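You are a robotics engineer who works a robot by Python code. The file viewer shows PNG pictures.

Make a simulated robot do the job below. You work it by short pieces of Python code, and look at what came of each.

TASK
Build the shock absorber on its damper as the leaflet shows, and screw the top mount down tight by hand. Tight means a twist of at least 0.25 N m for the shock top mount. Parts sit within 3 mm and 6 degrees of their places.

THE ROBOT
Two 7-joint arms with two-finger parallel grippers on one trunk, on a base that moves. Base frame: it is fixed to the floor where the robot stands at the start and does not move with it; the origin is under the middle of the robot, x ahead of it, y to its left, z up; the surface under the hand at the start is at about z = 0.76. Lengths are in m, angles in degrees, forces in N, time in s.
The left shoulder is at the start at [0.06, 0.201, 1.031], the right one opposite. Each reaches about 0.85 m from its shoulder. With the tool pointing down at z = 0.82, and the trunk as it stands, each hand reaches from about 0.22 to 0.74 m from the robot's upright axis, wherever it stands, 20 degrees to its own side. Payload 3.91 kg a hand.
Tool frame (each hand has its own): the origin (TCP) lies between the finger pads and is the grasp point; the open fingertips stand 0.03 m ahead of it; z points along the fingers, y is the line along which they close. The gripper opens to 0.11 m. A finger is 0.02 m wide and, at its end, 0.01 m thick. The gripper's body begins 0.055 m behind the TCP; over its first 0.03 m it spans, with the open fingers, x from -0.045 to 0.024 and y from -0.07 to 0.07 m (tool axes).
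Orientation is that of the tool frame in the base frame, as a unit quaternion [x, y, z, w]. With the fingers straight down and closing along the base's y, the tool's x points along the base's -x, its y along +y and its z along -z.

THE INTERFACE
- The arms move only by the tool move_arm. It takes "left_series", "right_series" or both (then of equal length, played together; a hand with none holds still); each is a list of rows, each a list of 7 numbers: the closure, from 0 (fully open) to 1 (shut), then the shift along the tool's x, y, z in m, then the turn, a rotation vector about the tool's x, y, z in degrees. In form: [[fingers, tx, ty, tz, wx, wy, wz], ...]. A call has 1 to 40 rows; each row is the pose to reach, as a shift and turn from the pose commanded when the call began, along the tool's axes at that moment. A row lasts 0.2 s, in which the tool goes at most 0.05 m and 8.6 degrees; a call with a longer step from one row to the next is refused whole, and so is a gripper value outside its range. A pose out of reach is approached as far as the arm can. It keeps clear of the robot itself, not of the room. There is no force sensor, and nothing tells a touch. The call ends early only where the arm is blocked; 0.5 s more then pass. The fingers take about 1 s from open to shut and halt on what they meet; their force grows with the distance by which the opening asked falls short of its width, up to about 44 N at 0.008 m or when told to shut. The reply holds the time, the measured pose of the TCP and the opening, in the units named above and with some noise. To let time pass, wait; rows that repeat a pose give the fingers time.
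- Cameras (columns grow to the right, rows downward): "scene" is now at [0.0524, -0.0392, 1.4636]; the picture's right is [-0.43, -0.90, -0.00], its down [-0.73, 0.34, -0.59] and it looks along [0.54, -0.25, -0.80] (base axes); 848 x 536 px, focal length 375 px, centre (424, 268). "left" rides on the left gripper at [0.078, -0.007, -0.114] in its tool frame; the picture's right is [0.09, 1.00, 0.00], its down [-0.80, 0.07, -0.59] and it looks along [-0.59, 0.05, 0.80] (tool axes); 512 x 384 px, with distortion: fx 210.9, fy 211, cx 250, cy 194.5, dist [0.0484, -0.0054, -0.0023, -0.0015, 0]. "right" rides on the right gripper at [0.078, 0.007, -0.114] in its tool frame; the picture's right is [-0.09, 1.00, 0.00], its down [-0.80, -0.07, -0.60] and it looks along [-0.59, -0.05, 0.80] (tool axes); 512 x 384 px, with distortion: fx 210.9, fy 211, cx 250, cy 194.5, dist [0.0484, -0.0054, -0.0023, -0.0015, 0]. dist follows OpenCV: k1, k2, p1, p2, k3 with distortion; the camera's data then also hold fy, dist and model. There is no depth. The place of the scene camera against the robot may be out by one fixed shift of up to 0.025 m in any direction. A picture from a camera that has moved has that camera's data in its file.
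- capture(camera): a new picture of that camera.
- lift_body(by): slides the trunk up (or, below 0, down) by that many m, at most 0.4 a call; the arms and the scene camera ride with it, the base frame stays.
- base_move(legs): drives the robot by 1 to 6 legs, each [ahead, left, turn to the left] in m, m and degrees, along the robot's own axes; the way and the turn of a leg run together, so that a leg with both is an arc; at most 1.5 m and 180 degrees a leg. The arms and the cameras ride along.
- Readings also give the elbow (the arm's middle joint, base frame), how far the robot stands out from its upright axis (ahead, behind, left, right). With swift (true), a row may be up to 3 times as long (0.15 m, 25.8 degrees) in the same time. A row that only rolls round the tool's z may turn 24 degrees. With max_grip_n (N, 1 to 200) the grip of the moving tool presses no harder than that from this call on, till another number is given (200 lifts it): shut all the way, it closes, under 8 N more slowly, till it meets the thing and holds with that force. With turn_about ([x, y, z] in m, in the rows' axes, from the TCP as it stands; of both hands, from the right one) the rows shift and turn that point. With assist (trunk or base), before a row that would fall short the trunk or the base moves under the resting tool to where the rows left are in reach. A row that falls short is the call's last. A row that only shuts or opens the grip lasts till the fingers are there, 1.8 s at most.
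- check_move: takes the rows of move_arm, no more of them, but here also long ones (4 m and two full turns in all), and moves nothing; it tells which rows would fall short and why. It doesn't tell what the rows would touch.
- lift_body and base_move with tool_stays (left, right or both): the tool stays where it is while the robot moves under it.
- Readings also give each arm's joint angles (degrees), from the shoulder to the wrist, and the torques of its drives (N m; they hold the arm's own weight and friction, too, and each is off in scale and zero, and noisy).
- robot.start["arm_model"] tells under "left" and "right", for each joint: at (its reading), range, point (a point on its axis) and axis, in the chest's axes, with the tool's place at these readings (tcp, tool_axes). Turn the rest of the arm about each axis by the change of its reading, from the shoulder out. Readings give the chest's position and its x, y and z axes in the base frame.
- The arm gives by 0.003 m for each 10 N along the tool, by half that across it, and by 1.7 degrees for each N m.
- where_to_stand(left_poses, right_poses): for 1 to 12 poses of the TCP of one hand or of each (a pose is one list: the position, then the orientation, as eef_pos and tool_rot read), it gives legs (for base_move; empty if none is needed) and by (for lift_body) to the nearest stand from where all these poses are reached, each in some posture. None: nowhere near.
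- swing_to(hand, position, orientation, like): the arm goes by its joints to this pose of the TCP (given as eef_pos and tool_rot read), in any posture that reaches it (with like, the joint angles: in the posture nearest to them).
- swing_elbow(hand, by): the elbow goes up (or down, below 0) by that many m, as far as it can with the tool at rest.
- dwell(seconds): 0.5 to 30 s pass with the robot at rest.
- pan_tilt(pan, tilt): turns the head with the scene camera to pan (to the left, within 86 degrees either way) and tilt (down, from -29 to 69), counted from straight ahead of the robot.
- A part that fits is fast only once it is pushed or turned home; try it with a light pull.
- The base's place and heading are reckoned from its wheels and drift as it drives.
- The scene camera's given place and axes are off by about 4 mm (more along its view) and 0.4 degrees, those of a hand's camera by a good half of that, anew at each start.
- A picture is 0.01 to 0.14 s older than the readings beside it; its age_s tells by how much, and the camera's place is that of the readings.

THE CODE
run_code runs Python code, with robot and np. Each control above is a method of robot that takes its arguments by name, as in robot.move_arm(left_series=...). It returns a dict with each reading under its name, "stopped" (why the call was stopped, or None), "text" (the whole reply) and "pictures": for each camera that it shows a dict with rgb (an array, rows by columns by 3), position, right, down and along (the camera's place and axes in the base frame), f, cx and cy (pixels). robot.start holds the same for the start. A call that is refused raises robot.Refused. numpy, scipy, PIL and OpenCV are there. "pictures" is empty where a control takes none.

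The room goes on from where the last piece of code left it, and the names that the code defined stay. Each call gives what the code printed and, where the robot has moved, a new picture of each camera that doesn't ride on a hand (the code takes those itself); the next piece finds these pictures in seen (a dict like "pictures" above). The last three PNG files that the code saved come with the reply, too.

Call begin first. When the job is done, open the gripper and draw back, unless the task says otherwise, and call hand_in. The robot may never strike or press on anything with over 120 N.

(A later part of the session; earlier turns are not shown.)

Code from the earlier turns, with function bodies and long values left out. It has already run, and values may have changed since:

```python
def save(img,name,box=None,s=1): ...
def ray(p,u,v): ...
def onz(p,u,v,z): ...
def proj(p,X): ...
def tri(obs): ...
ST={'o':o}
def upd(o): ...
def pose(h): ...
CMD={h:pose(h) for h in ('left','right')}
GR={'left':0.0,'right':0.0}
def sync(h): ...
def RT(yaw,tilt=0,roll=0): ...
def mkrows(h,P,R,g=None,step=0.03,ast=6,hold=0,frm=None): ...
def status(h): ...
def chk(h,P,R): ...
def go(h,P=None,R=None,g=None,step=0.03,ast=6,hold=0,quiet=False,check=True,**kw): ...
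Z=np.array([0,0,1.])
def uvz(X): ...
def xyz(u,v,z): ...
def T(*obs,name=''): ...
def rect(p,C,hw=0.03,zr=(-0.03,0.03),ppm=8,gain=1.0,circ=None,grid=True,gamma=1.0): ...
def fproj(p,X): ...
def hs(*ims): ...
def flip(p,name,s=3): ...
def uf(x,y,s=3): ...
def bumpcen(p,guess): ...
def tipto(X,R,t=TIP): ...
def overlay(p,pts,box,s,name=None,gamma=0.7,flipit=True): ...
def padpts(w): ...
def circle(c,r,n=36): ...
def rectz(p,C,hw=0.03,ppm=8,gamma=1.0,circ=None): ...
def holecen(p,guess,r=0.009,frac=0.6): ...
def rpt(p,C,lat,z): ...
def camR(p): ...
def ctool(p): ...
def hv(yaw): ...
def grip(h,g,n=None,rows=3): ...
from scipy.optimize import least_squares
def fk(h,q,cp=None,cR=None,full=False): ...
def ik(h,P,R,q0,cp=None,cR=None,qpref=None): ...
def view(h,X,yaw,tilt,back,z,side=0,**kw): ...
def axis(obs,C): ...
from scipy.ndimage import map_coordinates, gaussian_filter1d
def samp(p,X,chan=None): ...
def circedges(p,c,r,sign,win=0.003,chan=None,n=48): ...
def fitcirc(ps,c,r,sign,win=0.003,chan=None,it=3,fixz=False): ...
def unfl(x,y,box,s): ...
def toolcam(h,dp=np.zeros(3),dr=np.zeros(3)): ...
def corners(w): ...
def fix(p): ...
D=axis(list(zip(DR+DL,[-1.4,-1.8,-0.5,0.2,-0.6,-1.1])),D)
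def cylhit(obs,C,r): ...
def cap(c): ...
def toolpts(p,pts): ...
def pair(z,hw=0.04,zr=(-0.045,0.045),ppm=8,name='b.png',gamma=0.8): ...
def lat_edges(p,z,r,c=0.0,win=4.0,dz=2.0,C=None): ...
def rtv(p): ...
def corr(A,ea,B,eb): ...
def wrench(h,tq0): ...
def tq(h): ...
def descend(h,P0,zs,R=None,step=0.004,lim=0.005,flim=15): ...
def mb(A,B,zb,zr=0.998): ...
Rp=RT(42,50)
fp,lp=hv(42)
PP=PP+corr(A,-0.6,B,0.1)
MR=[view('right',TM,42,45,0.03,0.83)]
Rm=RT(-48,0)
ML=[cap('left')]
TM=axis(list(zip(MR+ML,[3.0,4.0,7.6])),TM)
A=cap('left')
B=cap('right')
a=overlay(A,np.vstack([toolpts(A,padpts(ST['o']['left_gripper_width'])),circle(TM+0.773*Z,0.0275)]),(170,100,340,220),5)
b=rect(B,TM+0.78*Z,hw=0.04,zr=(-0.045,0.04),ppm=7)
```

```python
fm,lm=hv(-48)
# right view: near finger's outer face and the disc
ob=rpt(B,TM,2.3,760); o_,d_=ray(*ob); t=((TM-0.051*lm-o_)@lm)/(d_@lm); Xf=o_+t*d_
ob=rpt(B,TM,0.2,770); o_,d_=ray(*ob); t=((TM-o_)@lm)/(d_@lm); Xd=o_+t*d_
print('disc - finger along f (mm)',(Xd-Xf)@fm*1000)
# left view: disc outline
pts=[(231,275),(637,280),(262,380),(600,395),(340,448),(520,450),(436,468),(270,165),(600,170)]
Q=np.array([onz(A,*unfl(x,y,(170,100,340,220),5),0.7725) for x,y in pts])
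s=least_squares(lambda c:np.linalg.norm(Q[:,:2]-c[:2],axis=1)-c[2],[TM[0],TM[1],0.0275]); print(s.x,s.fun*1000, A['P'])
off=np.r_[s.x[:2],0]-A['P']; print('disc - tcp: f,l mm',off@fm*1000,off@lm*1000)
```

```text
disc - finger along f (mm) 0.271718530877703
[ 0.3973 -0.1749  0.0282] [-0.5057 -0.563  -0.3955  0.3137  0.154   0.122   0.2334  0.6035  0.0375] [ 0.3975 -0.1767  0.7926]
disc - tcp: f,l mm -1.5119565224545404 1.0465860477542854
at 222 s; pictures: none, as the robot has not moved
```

```python
go('left',CMD['left'][0]+0.0014*lm-0.0006*fm,hold=2)
grip('left',0.42)
grip('left',1,25)
A0=cap('left')
go('left',CMD['left'][0]+[0,0,0.05],step=0.01)
go('left',TM+0.94*Z,step=0.02,hold=1)
view('right',TM,25,65,0.10,0.84)
A=cap('left');B=cap('right')
save(hs(overlay(A0,[],(190,100,320,220),4),overlay(A,[],(190,100,320,220),4)),'a.png')
flip(B,'b.png')
```

```text
left t 222.5 p [ 0.3968 -0.1754  0.7936] err mm [-1.3 -0.5 -1.4] rot err [ 0.1  -0.05 -0.31] w 0.083 q [-13.5, 48.9, 34.9, 86.2, -42.9, 72.5, 36.7] tq [-4.25, -14.98, 3.89, -3.97, -0.08, 0.1, 0.02] chest z 0.8645
left t 223.9 p [ 0.3976 -0.1745  0.7934] err mm [-0.5  0.4 -1.6] rot err [-0.21  0.09 -0.41] w 0.0636 q [-13.2, 48.6, 35.0, 86.6, -42.8, 72.0, 36.7] tq [-4.28, -14.72, 3.88, -3.92, -0.08, 0.04, 0.02] chest z 0.8645
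left t 225.5 p [ 0.3972 -0.175   0.7935] err mm [-0.9 -0.1 -1.5] rot err [-0.06  0.15 -0.26] w 0.0553 q [-13.3, 48.7, 34.9, 86.5, -42.7, 72.2, 36.6] tq [-4.23, -15.31, 3.92, -4.14, -0.12, 0.16, 0.02] chest z 0.8645
left t 227.0 p [ 0.3978 -0.1759  0.8447] err mm [-0.3 -1.  -0.3] rot err [ 0.05  0.1  -0.26] w 0.0553 q [-14.2, 45.6, 37.3, 82.0, -40.2, 79.3, 34.7] tq [-4.05, -15.64, 4.15, -4.43, -0.02, -0.06, 0.07] chest z 0.8645
left t 228.5 p [ 0.3953 -0.1773  0.9385] err mm [-2.1 -1.  -1.5] rot err [ 0.05  0.1  -0.26] w 0.0553 q [-18.5, 42.4, 39.6, 69.4, -37.1, 93.6, 31.3] tq [-3.87, -14.83, 3.55, -4.69, -0.11, -0.04, 0.02] chest z 0.8648
right t 230.5 p [ 0.2862 -0.2285  0.8623] err mm [ 0.2 -0.2  0.6] rot err [-0.17 -0.11 -0.19] w 0.0544 q [99.5, 34.0, 106.3, 143.1, -20.1, 4.3, -39.3] tq [-0.75, -7.18, 2.59, -3.9, 0.11, -0.84, 0.14] chest z 0.8648
at 231 s; pictures: scene, a.png, b.png
```

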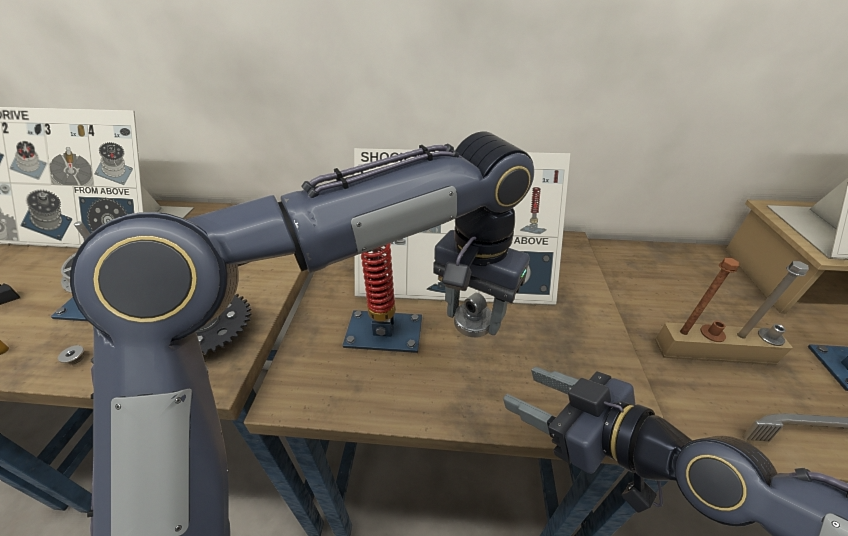

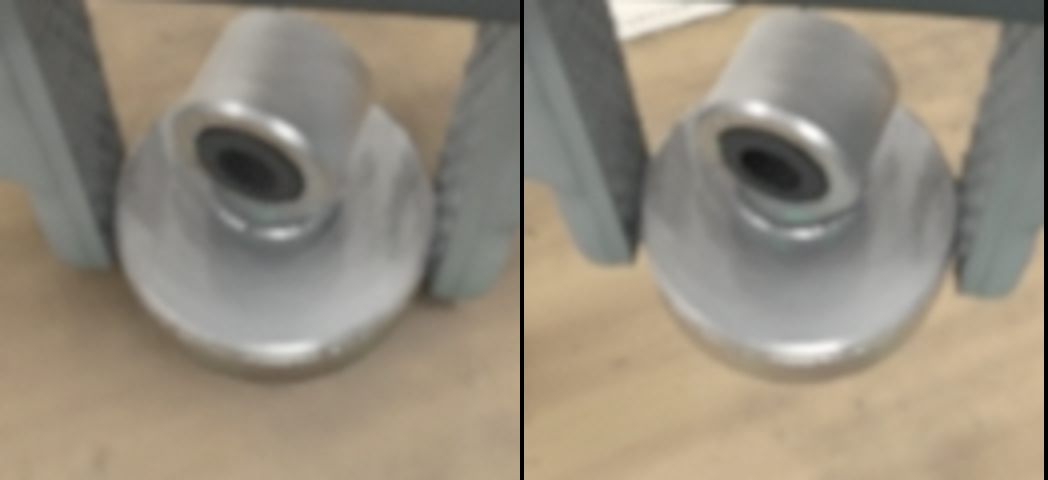

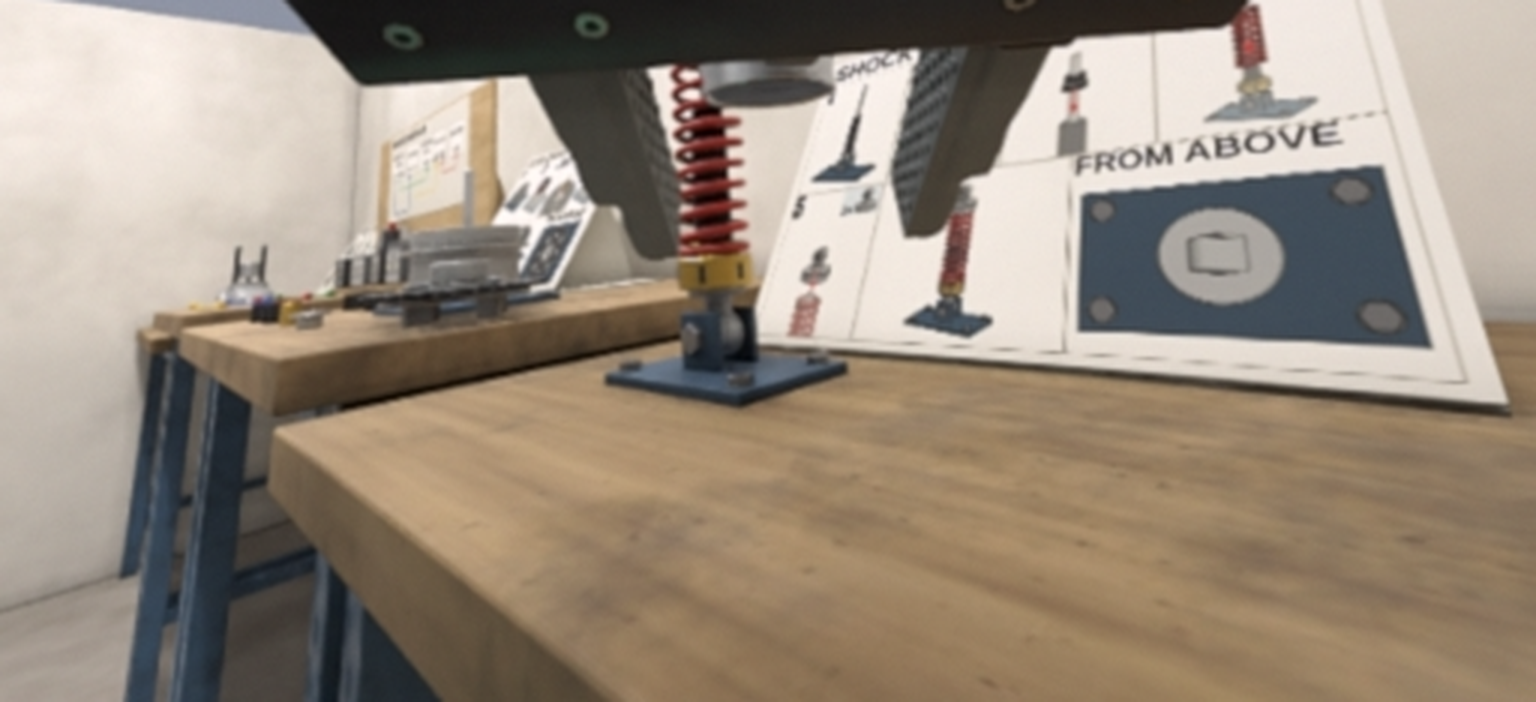

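```python
save(rect(B,TM+0.91*Z,hw=0.04,zr=(-0.02,0.025),ppm=12,gamma=0.7),'a.png')
view('right',TM,30,55,0.10,0.85)
o=upd(robot.lift_body(by=0.15)); print(o['stopped']); sync('left');sync('right'); status('left')
go('left',np.r_[TM[:2],1.085],Rm)
PM=D.copy()
go('left',PM+1.075*Z,Rm,step=0.025,hold=2)
view('right',D,42,60,0.115,1.0)
go('left',PM+1.055*Z,Rm,step=0.01,hold=3)
A,B=pair(1.01,hw=0.04,zr=(-0.06,0.05),ppm=7)
```

```text
right t 231.5 p [ 0.2947 -0.2378  0.8758] err mm [ 0.2 -2.1  0.4] rot err [ 0.   -0.09 -0.1 ] w 0.0544 q [97.9, 29.4, 110.2, 133.8, -18.1, 21.4, -37.6] tq [-1.07, -6.13, 2.75, -4.58, 0.21, -0.65, 0.06] chest z 0.8648
None
left t 233.9 p [ 0.3972 -0.1777  1.0878] err mm [0. 0. 0.] rot err [0. 0. 0.] w 0.0551 q [-18.5, 42.5, 39.8, 69.0, -37.2, 94.0, 31.3] tq [-4.68, -15.42, 3.66, -5.22, -0.04, 0.13, 0.03] chest z 1.0122
left t 234.8 p [ 0.3984 -0.176   1.0857] err mm [1.  0.3 0.7] rot err [-0.24 -0.27  0.1 ] w 0.0551 q [-18.4, 42.2, 39.6, 69.9, -37.4, 93.2, 32.0] tq [-4.34, -14.82, 3.66, -5.1, -0.08, 0.08, 0.02] chest z 1.0123
left t 236.9 p [ 0.5402 -0.0613  1.0733] err mm [-1.8  4.  -1.7] rot err [-0.24 -0.27  0.1 ] w 0.0551 q [0.7, 39.3, 37.8, 65.5, -39.9, 93.2, 8.8] tq [-4.49, -16.22, 3.35, -5.07, -0.19, 0.15, -0.01] chest z 1.0161
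right t 239.6 p [ 0.4391 -0.1562  1.0267] err mm [-1.8  0.1  3. ] rot err [-0.09  0.19  0.22] w 0.0544 q [37.4, 38.1, 65.8, 112.8, -23.2, 16.3, -36.6] tq [-3.05, -11.17, 4.82, -4.18, 0.19, -0.69, 0.05] chest z 1.0159
left t 241.4 p [ 0.5416 -0.0633  1.0562] err mm [-0.4  2.   1.2] rot err [-0.24 -0.27  0.1 ] w 0.0551 q [1.2, 40.0, 37.2, 67.8, -40.1, 90.4, 9.5] tq [-5.16, -15.6, 3.58, -4.9, -0.18, 0.12, 0.08] chest z 1.0159
at 241 s; pictures: scene, a.png, b.png
```

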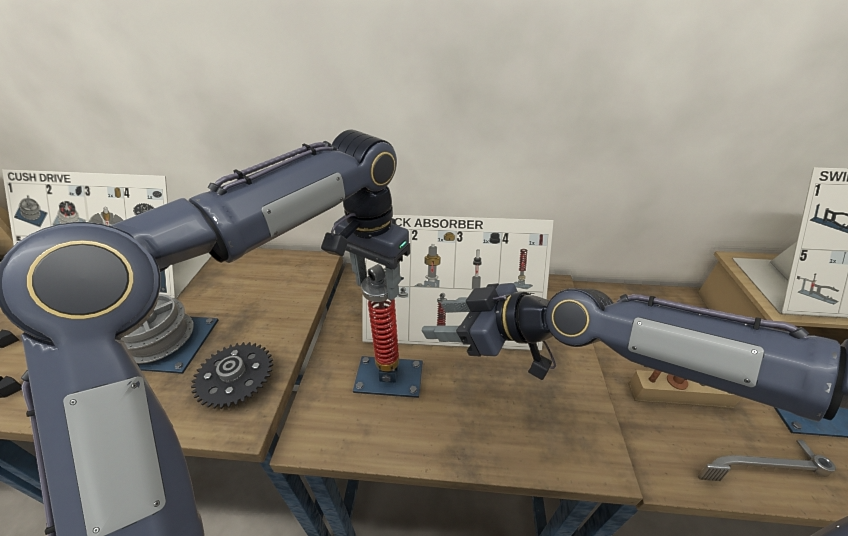

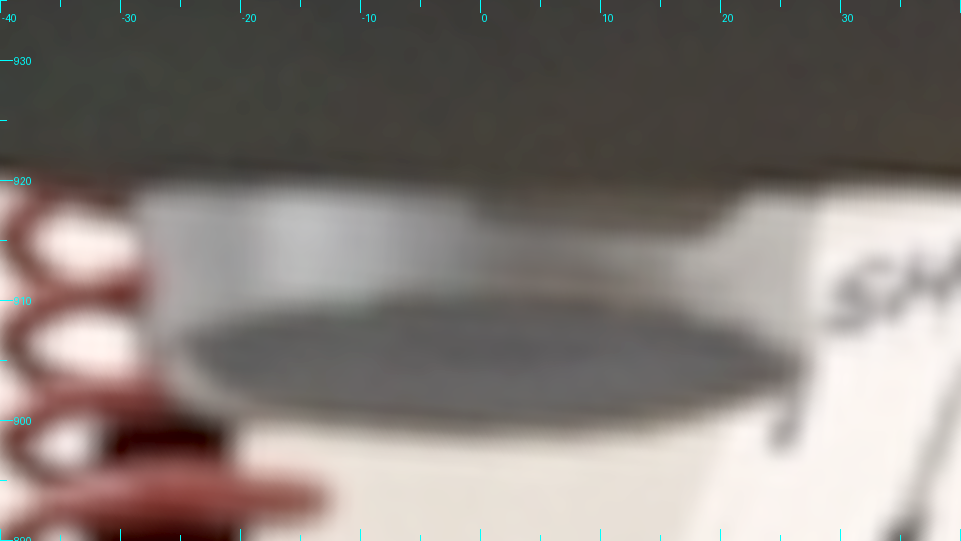

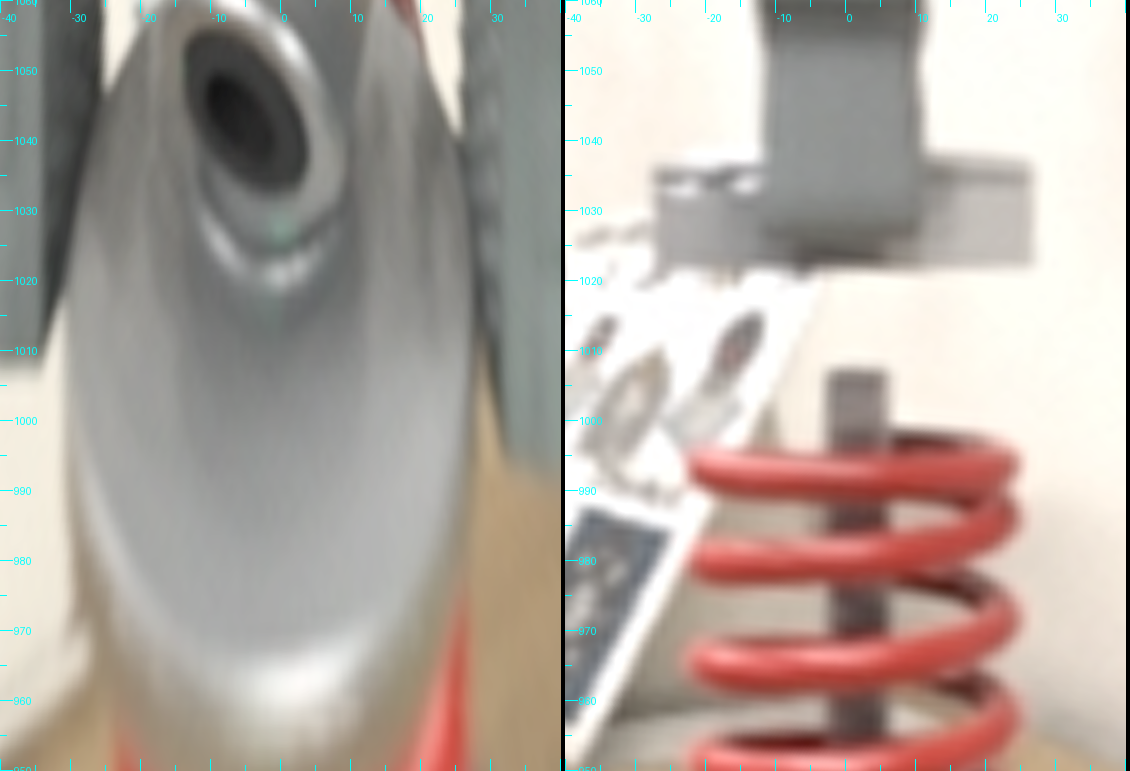

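```python
PM=PM+corr(A,-2.0,B,-2.0)
YW=100.
go('left',PM+1.055*Z,RT(26,0),ast=12,quiet=True)
go('left',PM+1.055*Z,RT(YW,0),ast=12)
go('left',PM+1.047*Z,step=0.003,hold=3)
B1=view('right',D,62,60,0.115,0.995); print('elbow',uvz(ST['o']['right_elbow']))
A1=cap('left')
B2=view('right',D,0,55,0.115,0.995); print('elbow',uvz(ST['o']['right_elbow']))
A2=cap('left'); status('left')
save(hs(*[rect(p,D+1.01*Z,hw=0.04,zr=(-0.035,0.035),ppm=9) for p in (B1,B2)]),'a.png')
save(hs(*[overlay(p,[],(190,50,320,220),5) for p in (A1,A2)]),'b.png')
```

```text
left t 245.2 p [ 0.5401 -0.0673  1.057 ] err mm [-1.8  0.7  2. ] rot err [-0.21 -0.42  0.14] w 0.0551 q [-14.5, 36.3, 8.8, 67.1, -24.0, 84.8, 148.2] tq [-4.88, -15.03, 2.06, -5.65, -0.19, -0.04, 0.05] chest z 1.015
left t 246.4 p [ 0.5418 -0.0673  1.0487] err mm [-0.1  0.7  1.7] rot err [-0.13 -0.34 -0.02] w 0.0551 q [-14.2, 36.5, 8.6, 68.2, -24.1, 83.5, 148.2] tq [-4.78, -15.23, 2.45, -5.86, -0.1, 0.01, 0.01] chest z 1.015
right t 247.8 p [ 0.4744 -0.1855  1.0182] err mm [-3.7 -0.1 -0.5] rot err [-0.18  0.17  0.28] w 0.0544 q [37.0, 57.9, 73.1, 90.9, -24.2, 46.9, -57.7] tq [-4.7, -13.96, 5.69, -2.36, 0.53, -0.57, 0.13] chest z 1.015
elbow [ 0.2777 -0.3955  1.1263]
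right t 250.9 p [ 0.4059 -0.0649  1.022 ] err mm [-2.2  0.4  1.6] rot err [-0.15 -0.03  0.05] w 0.0544 q [-96.0, 36.7, -57.5, 124.0, 51.3, -5.5, -29.5] tq [-1.08, -6.6, -1.95, -5.28, -0.16, -0.81, 0.12] chest z 1.0148
elbow [ 0.0269 -0.0731  1.3381]
left t 250.9 p [ 0.541  -0.0665  1.047 ] err mm [-0.9  1.5  0. ] rot err [-0.13 -0.34 -0.02] w 0.0551 q [-14.2, 36.6, 8.6, 68.1, -24.1, 83.5, 148.2] tq [-4.83, -15.61, 2.37, -5.45, -0.11, -0.06, 0.05] chest z 1.0148
at 251 s; pictures: scene, a.png, b.png
```

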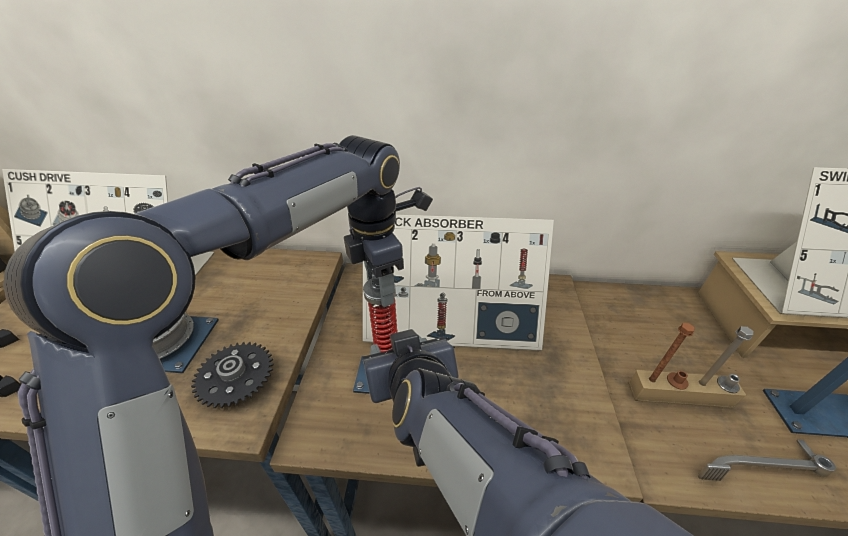

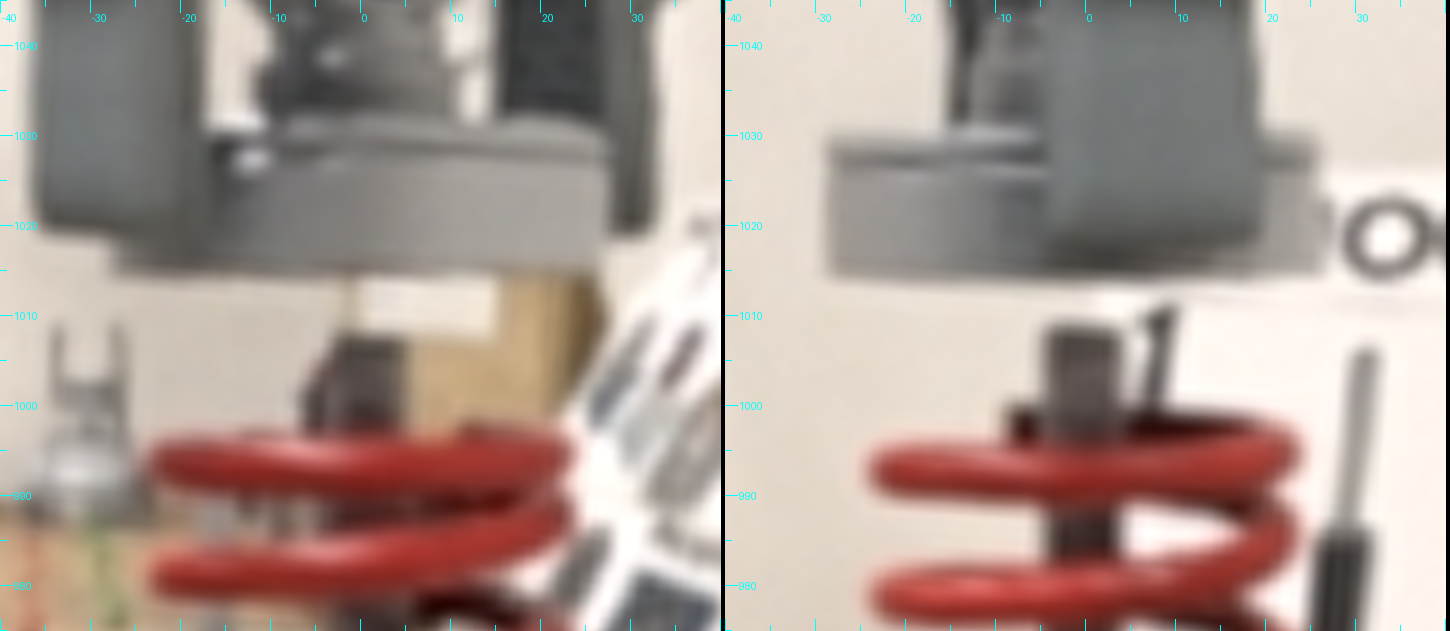

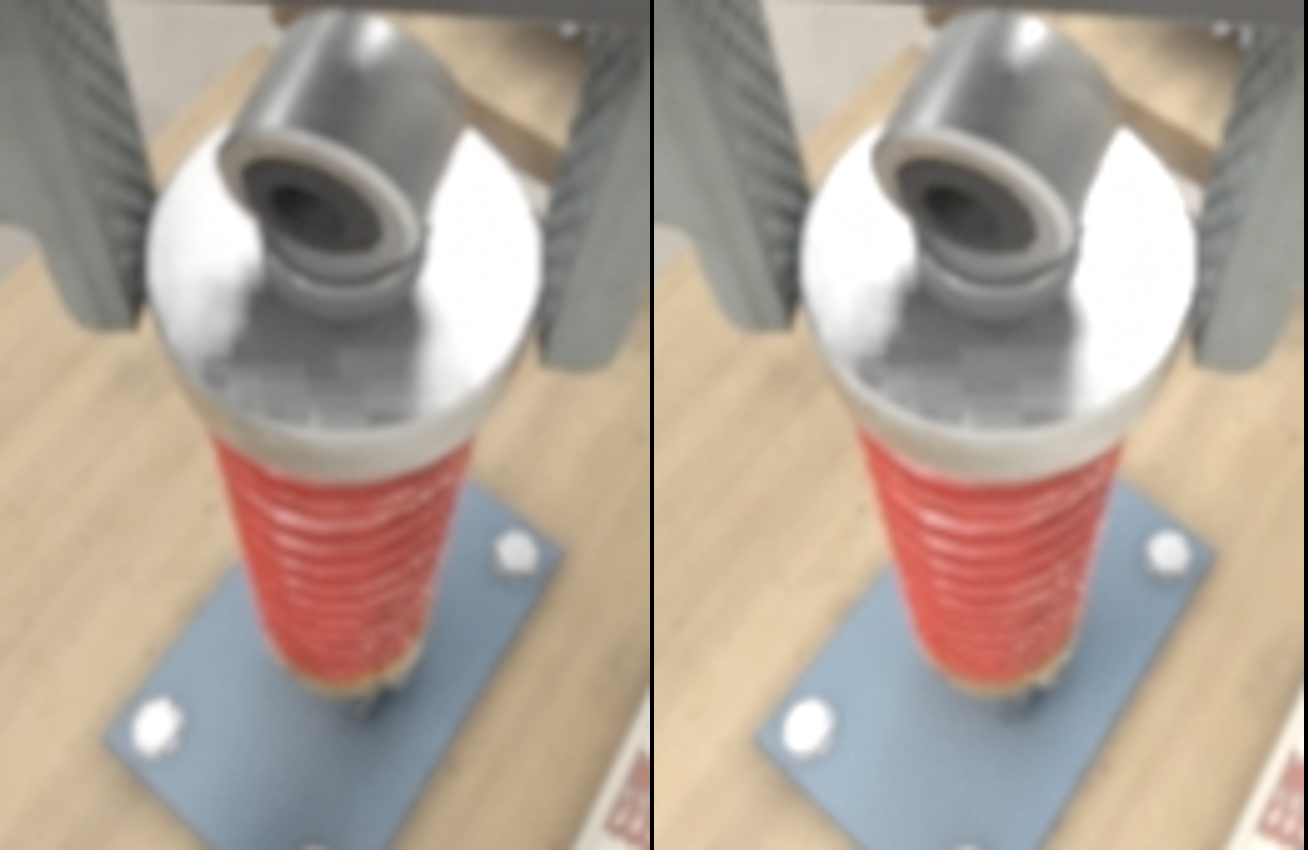

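```python
dc=corr(B1,-0.7,B2,-0.9); print(dc); PM=PM+dc
go('left',PM+1.044*Z,step=0.002,hold=3)
B2=cap('right'); print(lat_edges(B2,1.018,27.6,dz=2,win=2.5),lat_edges(B2,1.003,4.5,dz=1.5,win=2))
zl=descend('left',PM,[1.042,1.040,1.038,1.036,1.034,1.032,1.030,1.028,1.026],step=0.002,lim=0.004,flim=5)
B3=cap('right')
save(hs(*[rect(p,D+1.01*Z,hw=0.04,zr=(-0.035,0.035),ppm=9) for p in (B2,B3)]),'a.png')
```

```text
[ 0.0003 -0.0009  0.    ]
left t 252.0 p [ 0.5419 -0.0676  1.0444] err mm [-0.3  1.3  0.4] rot err [-0.21 -0.42 -0.02] w 0.0551 q [-14.2, 36.9, 8.6, 68.2, -24.1, 83.1, 148.3] tq [-4.81, -15.39, 2.43, -5.88, -0.09, 0.06, 0.02] chest z 1.0148
(np.float64(0.75), np.float64(56.3)) (np.float64(0.95), np.float64(11.1))
1.042 err mm [0.2 2.2 0.9] F [-0.4  0.5  0.6] w 0.0551 [ -5.08 -14.91   2.3   -6.02  -0.13  -0.02   0.06]
1.04 err mm [-0.3  2.1  1. ] F [-0.1  0.   0.1] w 0.0551 [ -4.42 -15.58   2.39  -5.69  -0.02  -0.01  -0.03]
1.038 err mm [-0.4  2.6  0.3] F [-0.4  0.3  1.1] w 0.0551 [ -4.52 -15.07   2.28  -5.4   -0.09  -0.08  -0.02]
1.036 err mm [-1.   2.2  0.4] F [-0.3  0.4  0.9] w 0.0551 [ -4.92 -15.01   2.33  -5.49  -0.11  -0.07   0.05]
1.034 err mm [-1.3  1.   0.1] F [-0.4  0.5  0.5] w 0.0551 [ -5.14 -14.92   2.37  -6.    -0.14  -0.03   0.08]
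1.032 err mm [-1.6  1.6  0.3] F [-0.4  0.2  1.2] w 0.0551 [ -4.54 -15.02   2.27  -5.4   -0.12  -0.07   0.04]
1.03 err mm [-0.1  2.7  0.7] F [ 0.2  0.3 -0.3] w 0.0551 [ -4.97 -15.82   2.46  -5.39   0.    -0.04   0.04]
1.028 err mm [-0.5  2.6  0.7] F [ 0.2 -0.2  1.2] w 0.0552 [ -4.49 -15.11   2.31  -5.06  -0.09   0.07   0.05]
1.026 err mm [-0.9  1.7  0.9] F [ 4.3 -0.9  2.4] w 0.0552 [ -4.93 -13.98   2.87  -4.27   0.51   0.8   -0.01]
halt
at 258 s; pictures: scene, a.png
```

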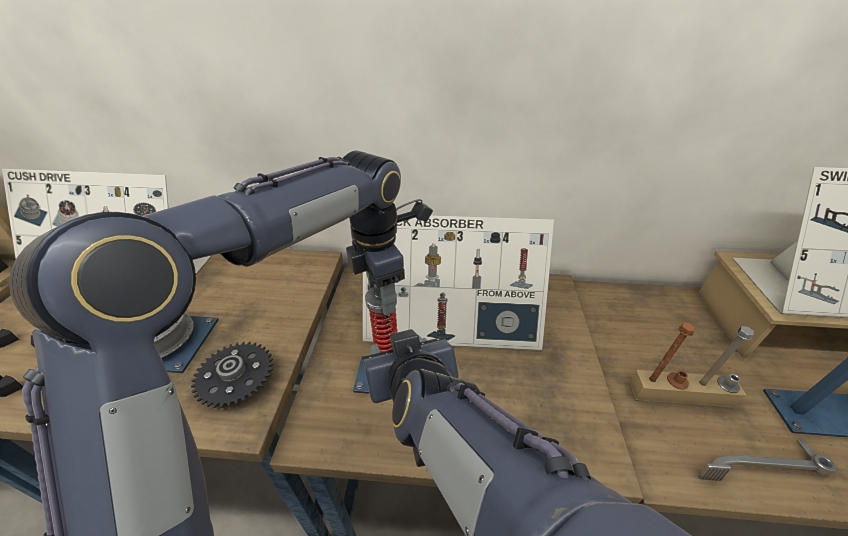

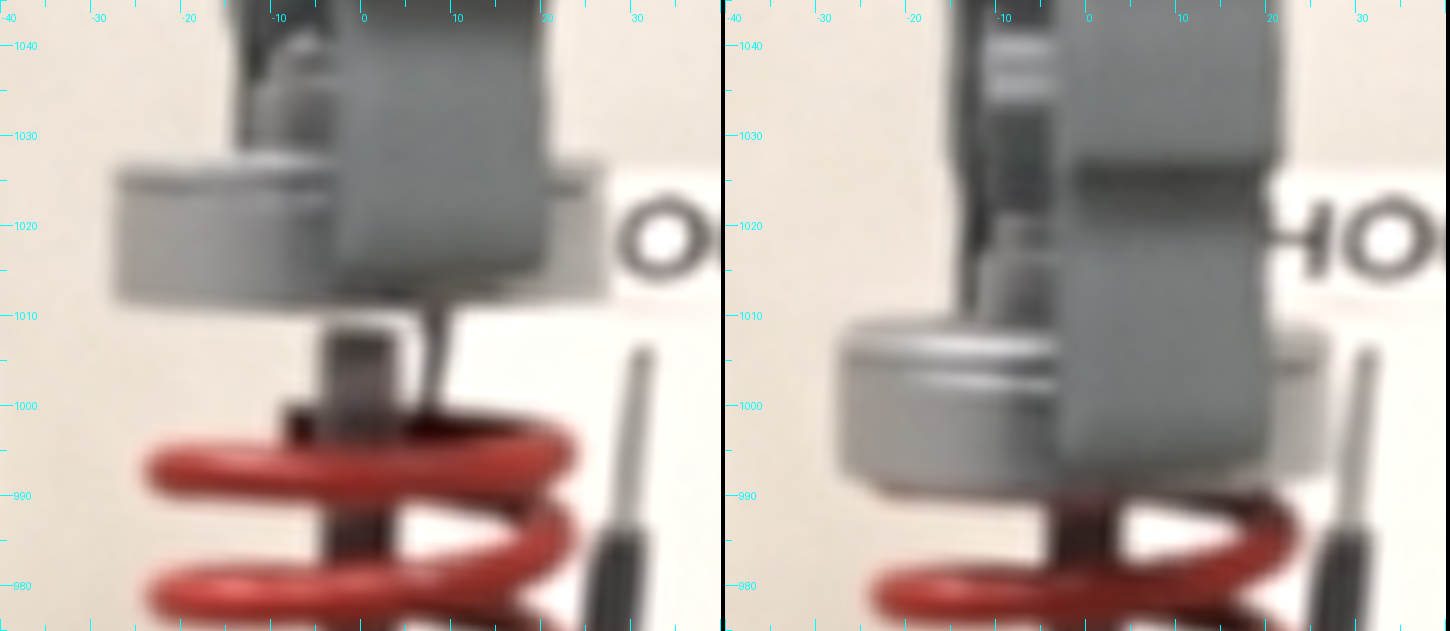

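```python
T0=np.array([-4.8,-15.25,2.35,-5.6,-0.09,-0.03,0.03])
def rep(tag=''):
    o=ST['o']; p,R=pose('left'); e=p-CMD['left'][0]
    print(tag,'z %.4f'%p[2],'err',np.round(e*1000,1),'rot',np.round((R*CMD['left'][1].inv()).as_rotvec(degrees=True),1),'F',np.round(wrench('left',T0),1),'q7',o['left_joint angles'][6],'t7',o['left_joint torques'][6],'w',o['left_gripper_width'])
rep()
for z in [1.025,1.024,1.023,1.022]:
    go('left',PM+z*Z,hold=1,quiet=True,check=False); rep(z)
    if wrench('left',T0)[2]>8: break
B4=cap('right')
save(hs(*[rect(p,D+1.0*Z,hw=0.04,zr=(-0.035,0.035),ppm=9) for p in (B3,B4)]),'a.png')
```

```text
z 1.0269 err [-0.9  1.7  0.9] rot [-0.3 -0.4 -0. ] F [ 4.5 -1.1  1.9] q7 149.4 t7 -0.01 w 0.0552
1.025 z 1.0269 err [-0.9  1.7  1.9] rot [-0.3 -0.4 -0. ] F [ 4.3 -0.9  1.5] q7 149.4 t7 0.02 w 0.0552
1.024 z 1.0269 err [-0.9  1.7  2.9] rot [-0.3 -0.4 -0. ] F [ 3.4 -0.5  2.8] q7 149.4 t7 0.03 w 0.0552
1.023 z 1.0269 err [-0.9  1.7  3.9] rot [-0.3 -0.4 -0. ] F [ 3.2 -0.2  4.9] q7 149.3 t7 0.03 w 0.0552
1.022 z 1.0269 err [-0.9  1.7  4.9] rot [-0.2 -0.4 -0. ] F [3.  0.1 7. ] q7 149.3 t7 0.04 w 0.0552
at 260 s; pictures: scene, a.png
```

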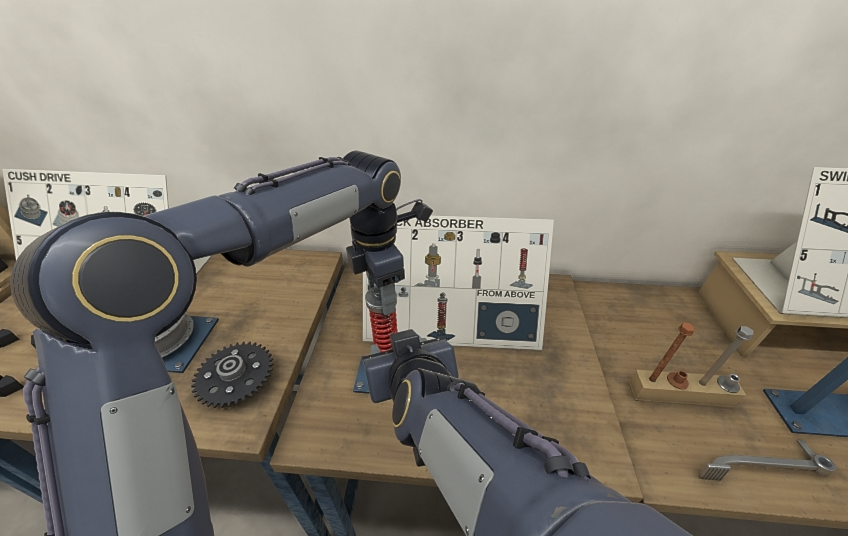

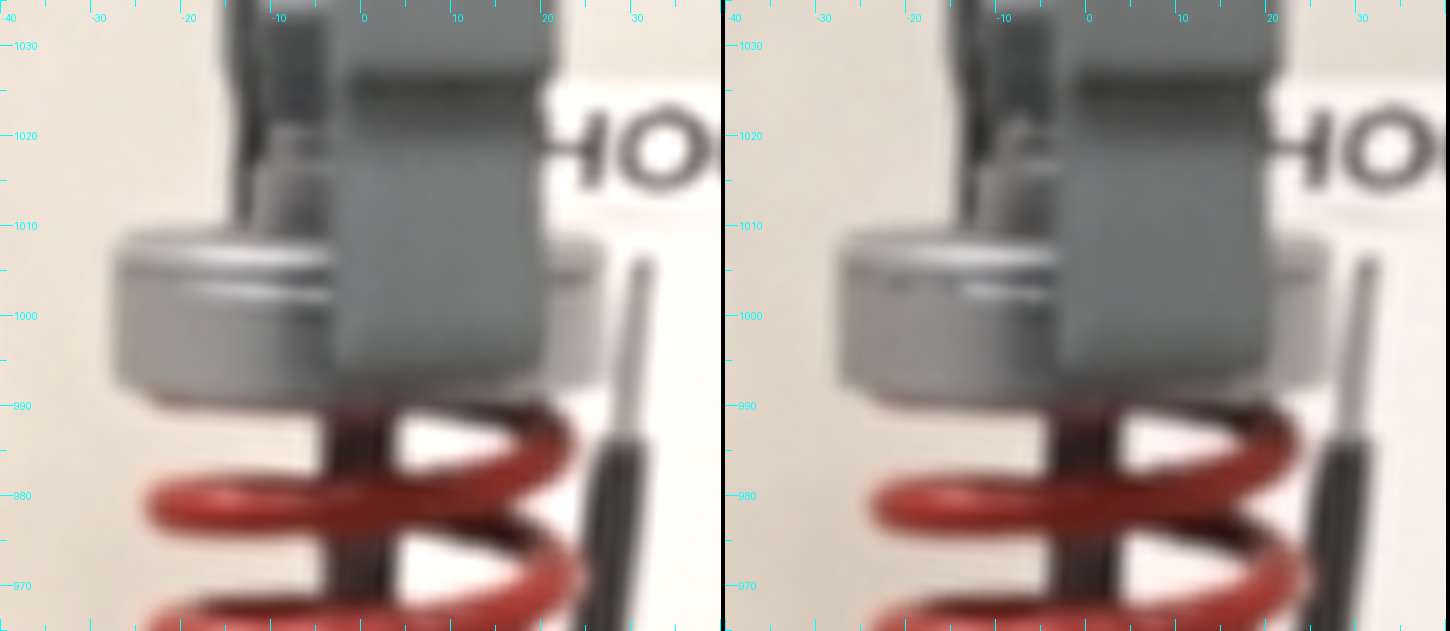

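```python
PM=PM+np.array([0.0005,0,0]); ZC=1.022
go('left',PM+ZC*Z,hold=1,quiet=True,check=False,max_grip_n=15); rep()
for i in range(8):
    YW-=15
    go('left',PM+ZC*Z,RT(YW,0),ast=5,quiet=True,check=False); rep(YW)
    if abs(tq('left')[6])>0.3: break
B5=cap('right'); A5=cap('left')
save(hs(rect(B5,D+1.0*Z,hw=0.04,zr=(-0.035,0.035),ppm=9),overlay(A5,[],(190,90,320,220),5)),'a.png')
```

```text
z 1.0269 err [-1.4  1.7  4.9] rot [-0.2 -0.4 -0. ] F [2.9 0.3 6.5] q7 149.3 t7 0.07 w 0.0557
85.0 z 1.0266 err [-1.6  1.6  4.6] rot [-0.2 -0.5  0.2] F [0.3 4.  7. ] q7 135.5 t7 -0.02 w 0.0557
70.0 z 1.0266 err [-1.9  1.7  4.6] rot [-0.2 -0.3  0.2] F [0.  2.1 7.4] q7 121.2 t7 -0.02 w 0.0557
55.0 z 1.0264 err [-1.8  0.5  4.4] rot [0.1 0.1 0.3] F [-2.7  2.7  7.1] q7 107.0 t7 -0.03 w 0.0555
40.0 z 1.0260 err [-2.2  0.7  4. ] rot [ 0.1 -0.1 -0. ] F [-2.8  3.4  6.4] q7 93.5 t7 -0.02 w 0.0555
25.0 z 1.0262 err [-1.7  2.1  4.2] rot [0.2 0.2 0.2] F [-4.9  4.2  4.8] q7 79.3 t7 -0.04 w 0.0554
10.0 z 1.0260 err [-1.8  2.6  4. ] rot [0.  0.  0.4] F [-4.6  4.   4.2] q7 65.4 t7 -0.05 w 0.0551
-5.0 z 1.0240 err [-2.1  2.8  2. ] rot [0.  0.  0.2] F [-4.5  6.4  2.9] q7 50.9 t7 -0.02 w 0.0549
-20.0 z 1.0239 err [-1.8  3.   1.9] rot [-0.1  0.2  0.3] F [-1.   4.5  2. ] q7 37.4 t7 -0.03 w 0.0549
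at 268 s; pictures: scene, a.png
```

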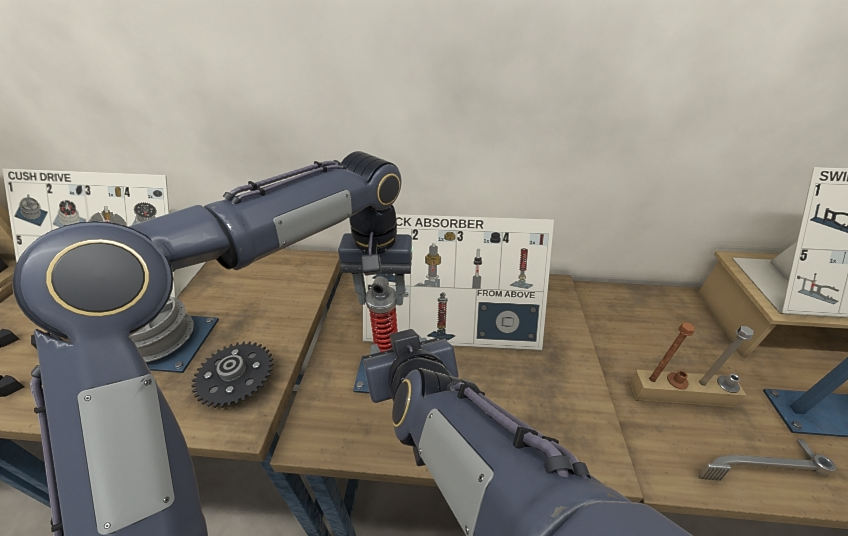

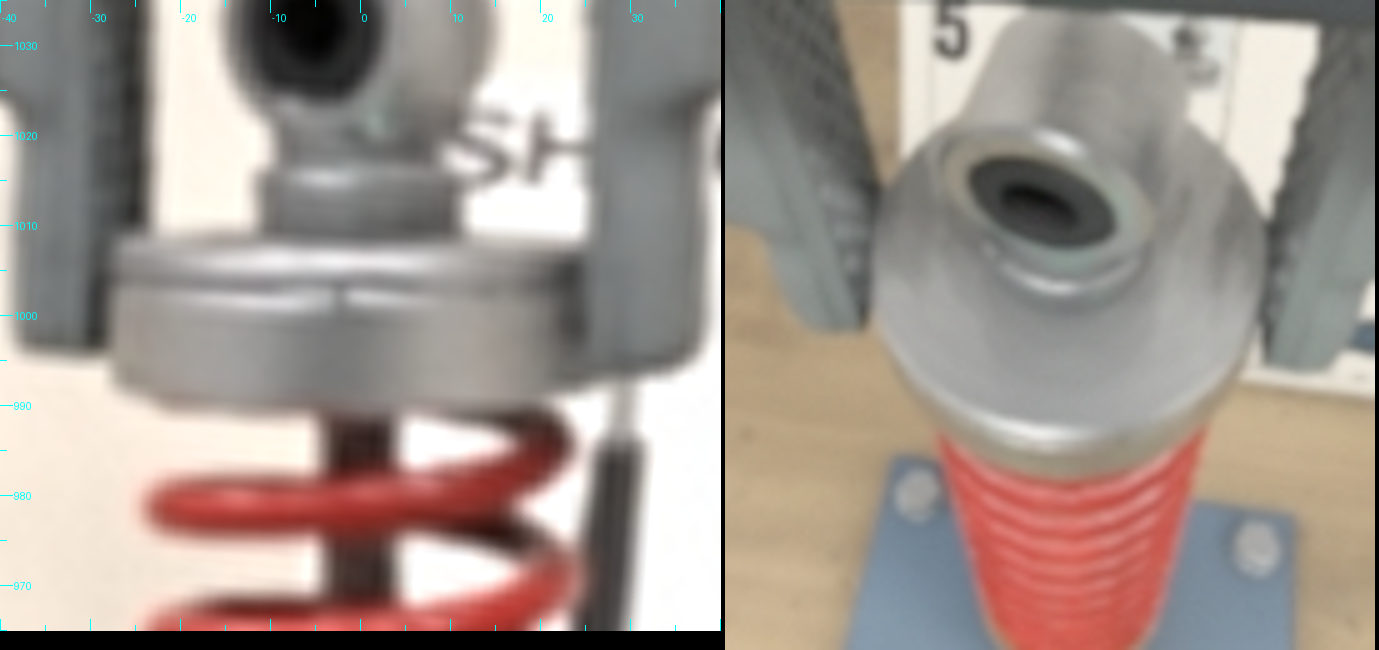

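```python
REF=B4
def disc_dz(p):
    """height change (mm) of the mount's neck and disc against picture REF, from the fixed right camera"""
    q=dict(p); q.update({k:REF[k] for k in ('position','right','down','along')})
    def prof(pp,lats,z0,z1,ch=(0,1,0)):
        zs=np.arange(z0,z1,0.00005); X=D+np.array(lats)[None,:,None]*rtv(REF)/1000+zs[:,None,None]*Z
        g=gaussian_filter1d(samp(pp,X,ch).mean(1),8,order=1); return zs[np.abs(g).argmax()]*1000
    return round(prof(q,[-2,-1,0,1,2],0.983,0.995),2), round(prof(q,[-14,-15,-16,-17],0.972,0.978),2)
print(disc_dz(B4),disc_dz(B5))
def turn(n,stepdeg=15,tlim=0.3,pre=4.0):
    global YW,PM,ZC
    for i in range(n):
        if ST['o']['left_joint angles'][6]-stepdeg<-160: print('end of stroke'); return False
        F=wrench('left',T0); PM=PM+np.clip(np.r_[F[:2],0]*0.00008,-0.0005,0.0005); ZC+=np.clip((F[2]-pre)*0.00015,-0.0005,0.0005)
        YW-=stepdeg
        go('left',PM+ZC*Z,RT(YW,0),ast=5,quiet=True,check=False); rep('%d %s'%(YW,[float(x) for x in disc_dz(cap('right'))]))
        if abs(tq('left')[6])>tlim: print('torque'); return True
turn(14)
B5=cap('right'); A5=cap('left')
save(hs(rect(B5,D+1.0*Z,hw=0.04,zr=(-0.035,0.035),ppm=9),overlay(A5,[],(190,90,320,220),5)),'a.png')
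```

```text
(np.float64(988.65), np.float64(975.4)) (np.float64(988.5), np.float64(975.15))
-35 [988.55, 975.35] z 1.0237 err [-1.5  3.   2. ] rot [-0.2 -0.2  0.1] F [-1.3  2.9  2.2] q7 22.9 t7 0.02 w 0.0549
-50 [988.45, 975.4] z 1.0241 err [-0.7  2.8  2.7] rot [-0.2  0.1  0.2] F [1.1 3.  2.5] q7 8.7 t7 -0.03 w 0.0548
-65 [988.15, 974.7] z 1.0240 err [-0.6  2.7  2.8] rot [-0.2 -0.1  0.2] F [-0.7  3.   3.8] q7 -5.0 t7 -0.07 w 0.0548
-80 [991.0, 975.3] z 1.0239 err [-0.3  2.5  2.7] rot [-0.1 -0.2  0.3] F [1.  4.6 4.3] q7 -19.1 t7 -0.05 w 0.0548
-95 [990.6, 975.3] z 1.0232 err [-1.2  2.4  2. ] rot [-0.2  0.   0.1] F [2.6 5.5 3.5] q7 -33.5 t7 -0.05 w 0.0548
-110 [988.25, 975.4] z 1.0231 err [-1.2  1.9  1.9] rot [-0.  -0.2  0.2] F [4.2 0.5 3.8] q7 -47.4 t7 -0.05 w 0.0548
-125 [988.45, 975.45] z 1.0230 err [-1.4  1.8  1.9] rot [-0.  -0.2  0.2] F [4.4 0.6 2.9] q7 -61.8 t7 -0.03 w 0.0548
-140 [988.5, 975.5] z 1.0230 err [-1.6  1.6  2. ] rot [-0.1 -0.  -0. ] F [4.7 0.5 3. ] q7 -76.0 t7 -0.04 w 0.0548
-155 [988.45, 975.45] z 1.0237 err [-0.8  1.   2.9] rot [-0.1 -0.   0.2] F [ 2.  -0.8  2.5] q7 -90.3 t7 -0.04 w 0.0548
-170 [988.35, 975.4] z 1.0237 err [-0.9  0.9  3.1] rot [ 0.  -0.2  0.2] F [-1.6  1.   2.3] q7 -104.7 t7 -0.02 w 0.0548
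-185 [988.3, 975.35] z 1.0236 err [-0.8  0.6  3.3] rot [-0.1  0.1  0.1] F [ 2.  -0.3  2.2] q7 -118.9 t7 -0.03 w 0.0548
-200 [988.35, 975.3] z 1.0236 err [-1.2  1.2  3.5] rot [-0.2 -0.2 -0.1] F [ 1.  -2.   2.4] q7 -133.5 t7 -0.04 w 0.0548
-215 [988.35, 975.5] z 1.0236 err [-1.3  1.3  3.8] rot [-0.3 -0.1  0.1] F [ 1.2 -2.2  1.6] q7 -147.6 t7 -0.02 w 0.0548
end of stroke
at 280 s; pictures: scene, a.png
```

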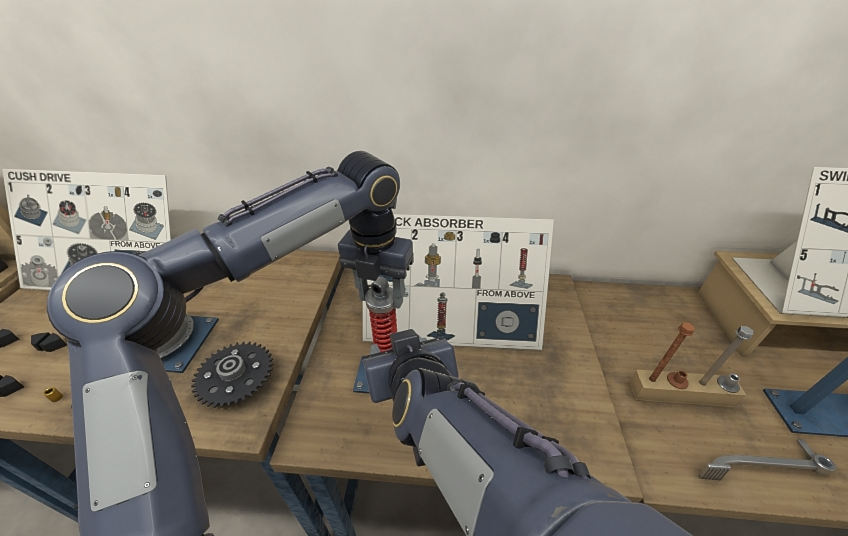

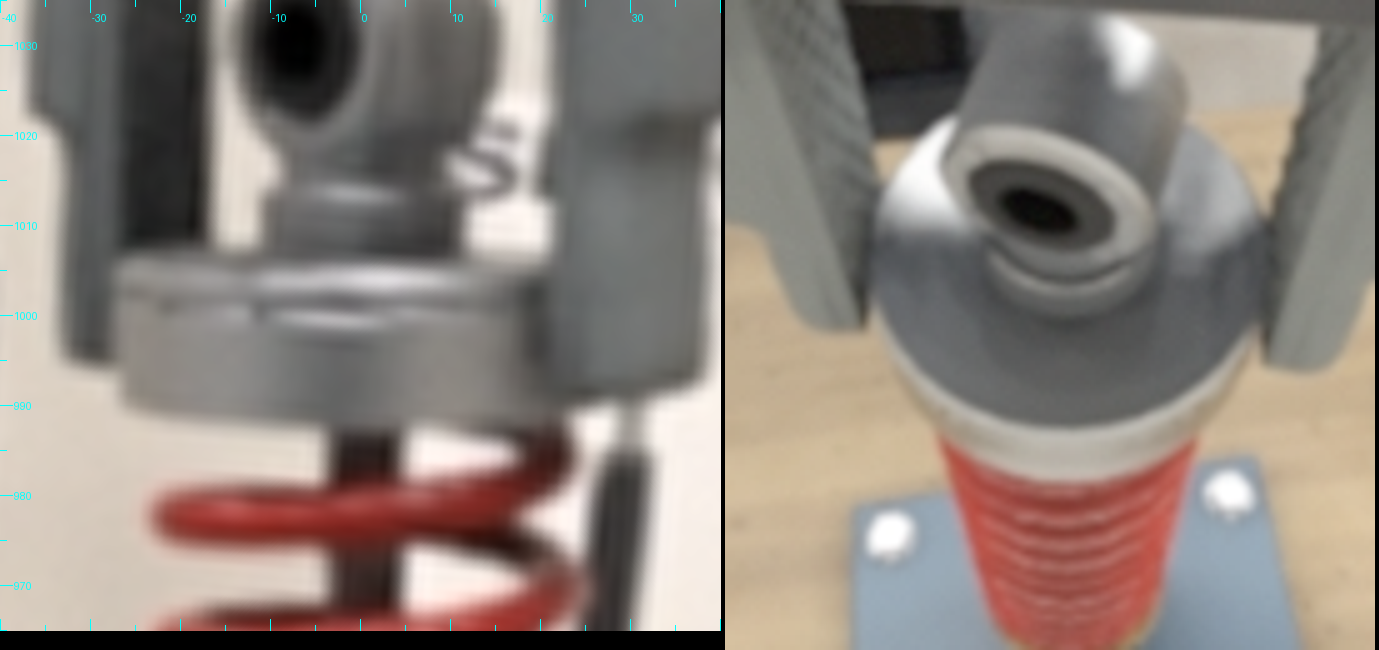

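```python
def fixedview(p):
    q=dict(p); q.update({k:REF[k] for k in ('position','right','down','along')}); return q
def disc_dz(p):
    q=fixedview(p)
    def prof(lats,z0,z1,ch,sg):
        zs=np.arange(z0,z1,0.00005); X=D+np.array(lats)[None,:,None]*rtv(REF)/1000+zs[:,None,None]*Z
        g=gaussian_filter1d(samp(q,X,ch).mean(1),8,order=1)*sg; return zs[g.argmax()]*1000
    return round(prof([-2,-1,0,1,2],0.978,0.995,(0,0,1),1),2), round(prof([-14,-15,-16,-17],0.972,0.978,(0,1,0),-1),2)
print(disc_dz(B4),disc_dz(B5))
for z in (1.0235,1.0255,1.027):
    go('left',PM+z*Z,hold=1,quiet=True,check=False); rep('pull %s %s'%(z,disc_dz(cap('right'))))
go('left',PM+1.0235*Z,hold=1,quiet=True,check=False)
def regrip(yaw_to,z,n=15):
    global YW,ZC
    upd(robot.move_arm(left_series=[[0.33,0,0,0,0,0,0]]*2)); GR['left']=0.33
    while YW<yaw_to-1e-6:
        YW=min(yaw_to,YW+110); go('left',PM+z*Z,RT(YW,0),ast=15,quiet=True,check=False)
    ZC=z; rep('rewound')
    global T0; T0=tq('left').copy(); T0[6]=0.03
    upd(robot.move_arm(left_series=[[1,0,0,0,0,0,0]]*3,max_grip_n=n)); GR['left']=1; rep('gripped')
if abs(pose('left')[0][2]-1.0236)<0.0015:
    regrip(105,1.0225)
    B6=cap('right'); A6=cap('left')
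    save(hs(rect(fixedview(B6),D+1.0*Z,hw=0.04,zr=(-0.035,0.035),ppm=9),overlay(A6,[],(190,90,320,220),5)),'a.png')
```

```text
(np.float64(988.7), np.float64(975.4)) (np.float64(988.4), np.float64(975.5))
pull 1.0235 (np.float64(988.3), np.float64(975.45)) z 1.0236 err [-1.3  1.3  0.1] rot [-0.2 -0.2 -0. ] F [ 1.1 -3.1 -5.4] q7 -147.6 t7 -0.03 w 0.0548
pull 1.0255 (np.float64(988.35), np.float64(975.45)) z 1.0236 err [-1.3  1.3 -1.9] rot [-0.2 -0.2 -0. ] F [ 0.8 -3.2 -9.9] q7 -147.6 t7 -0.01 w 0.0548
pull 1.027 (np.float64(988.35), np.float64(975.4)) z 1.0236 err [-1.3  1.3 -3.4] rot [-0.3 -0.  -0. ] F [  0.8  -3.8 -11.8] q7 -147.6 t7 -0.01 w 0.0548
rewound z 1.0239 err [-0.4  0.4  1.4] rot [-0.3  0.   0.1] F [-0.2  0.   1.6] q7 153.5 t7 0.01 w 0.0738
gripped z 1.0243 err [-1.9  0.4  1.8] rot [-0.4  0.  -0. ] F [-3.3 -1.2  1. ] q7 153.5 t7 -0.01 w 0.0556
at 291 s; pictures: scene, a.png
```

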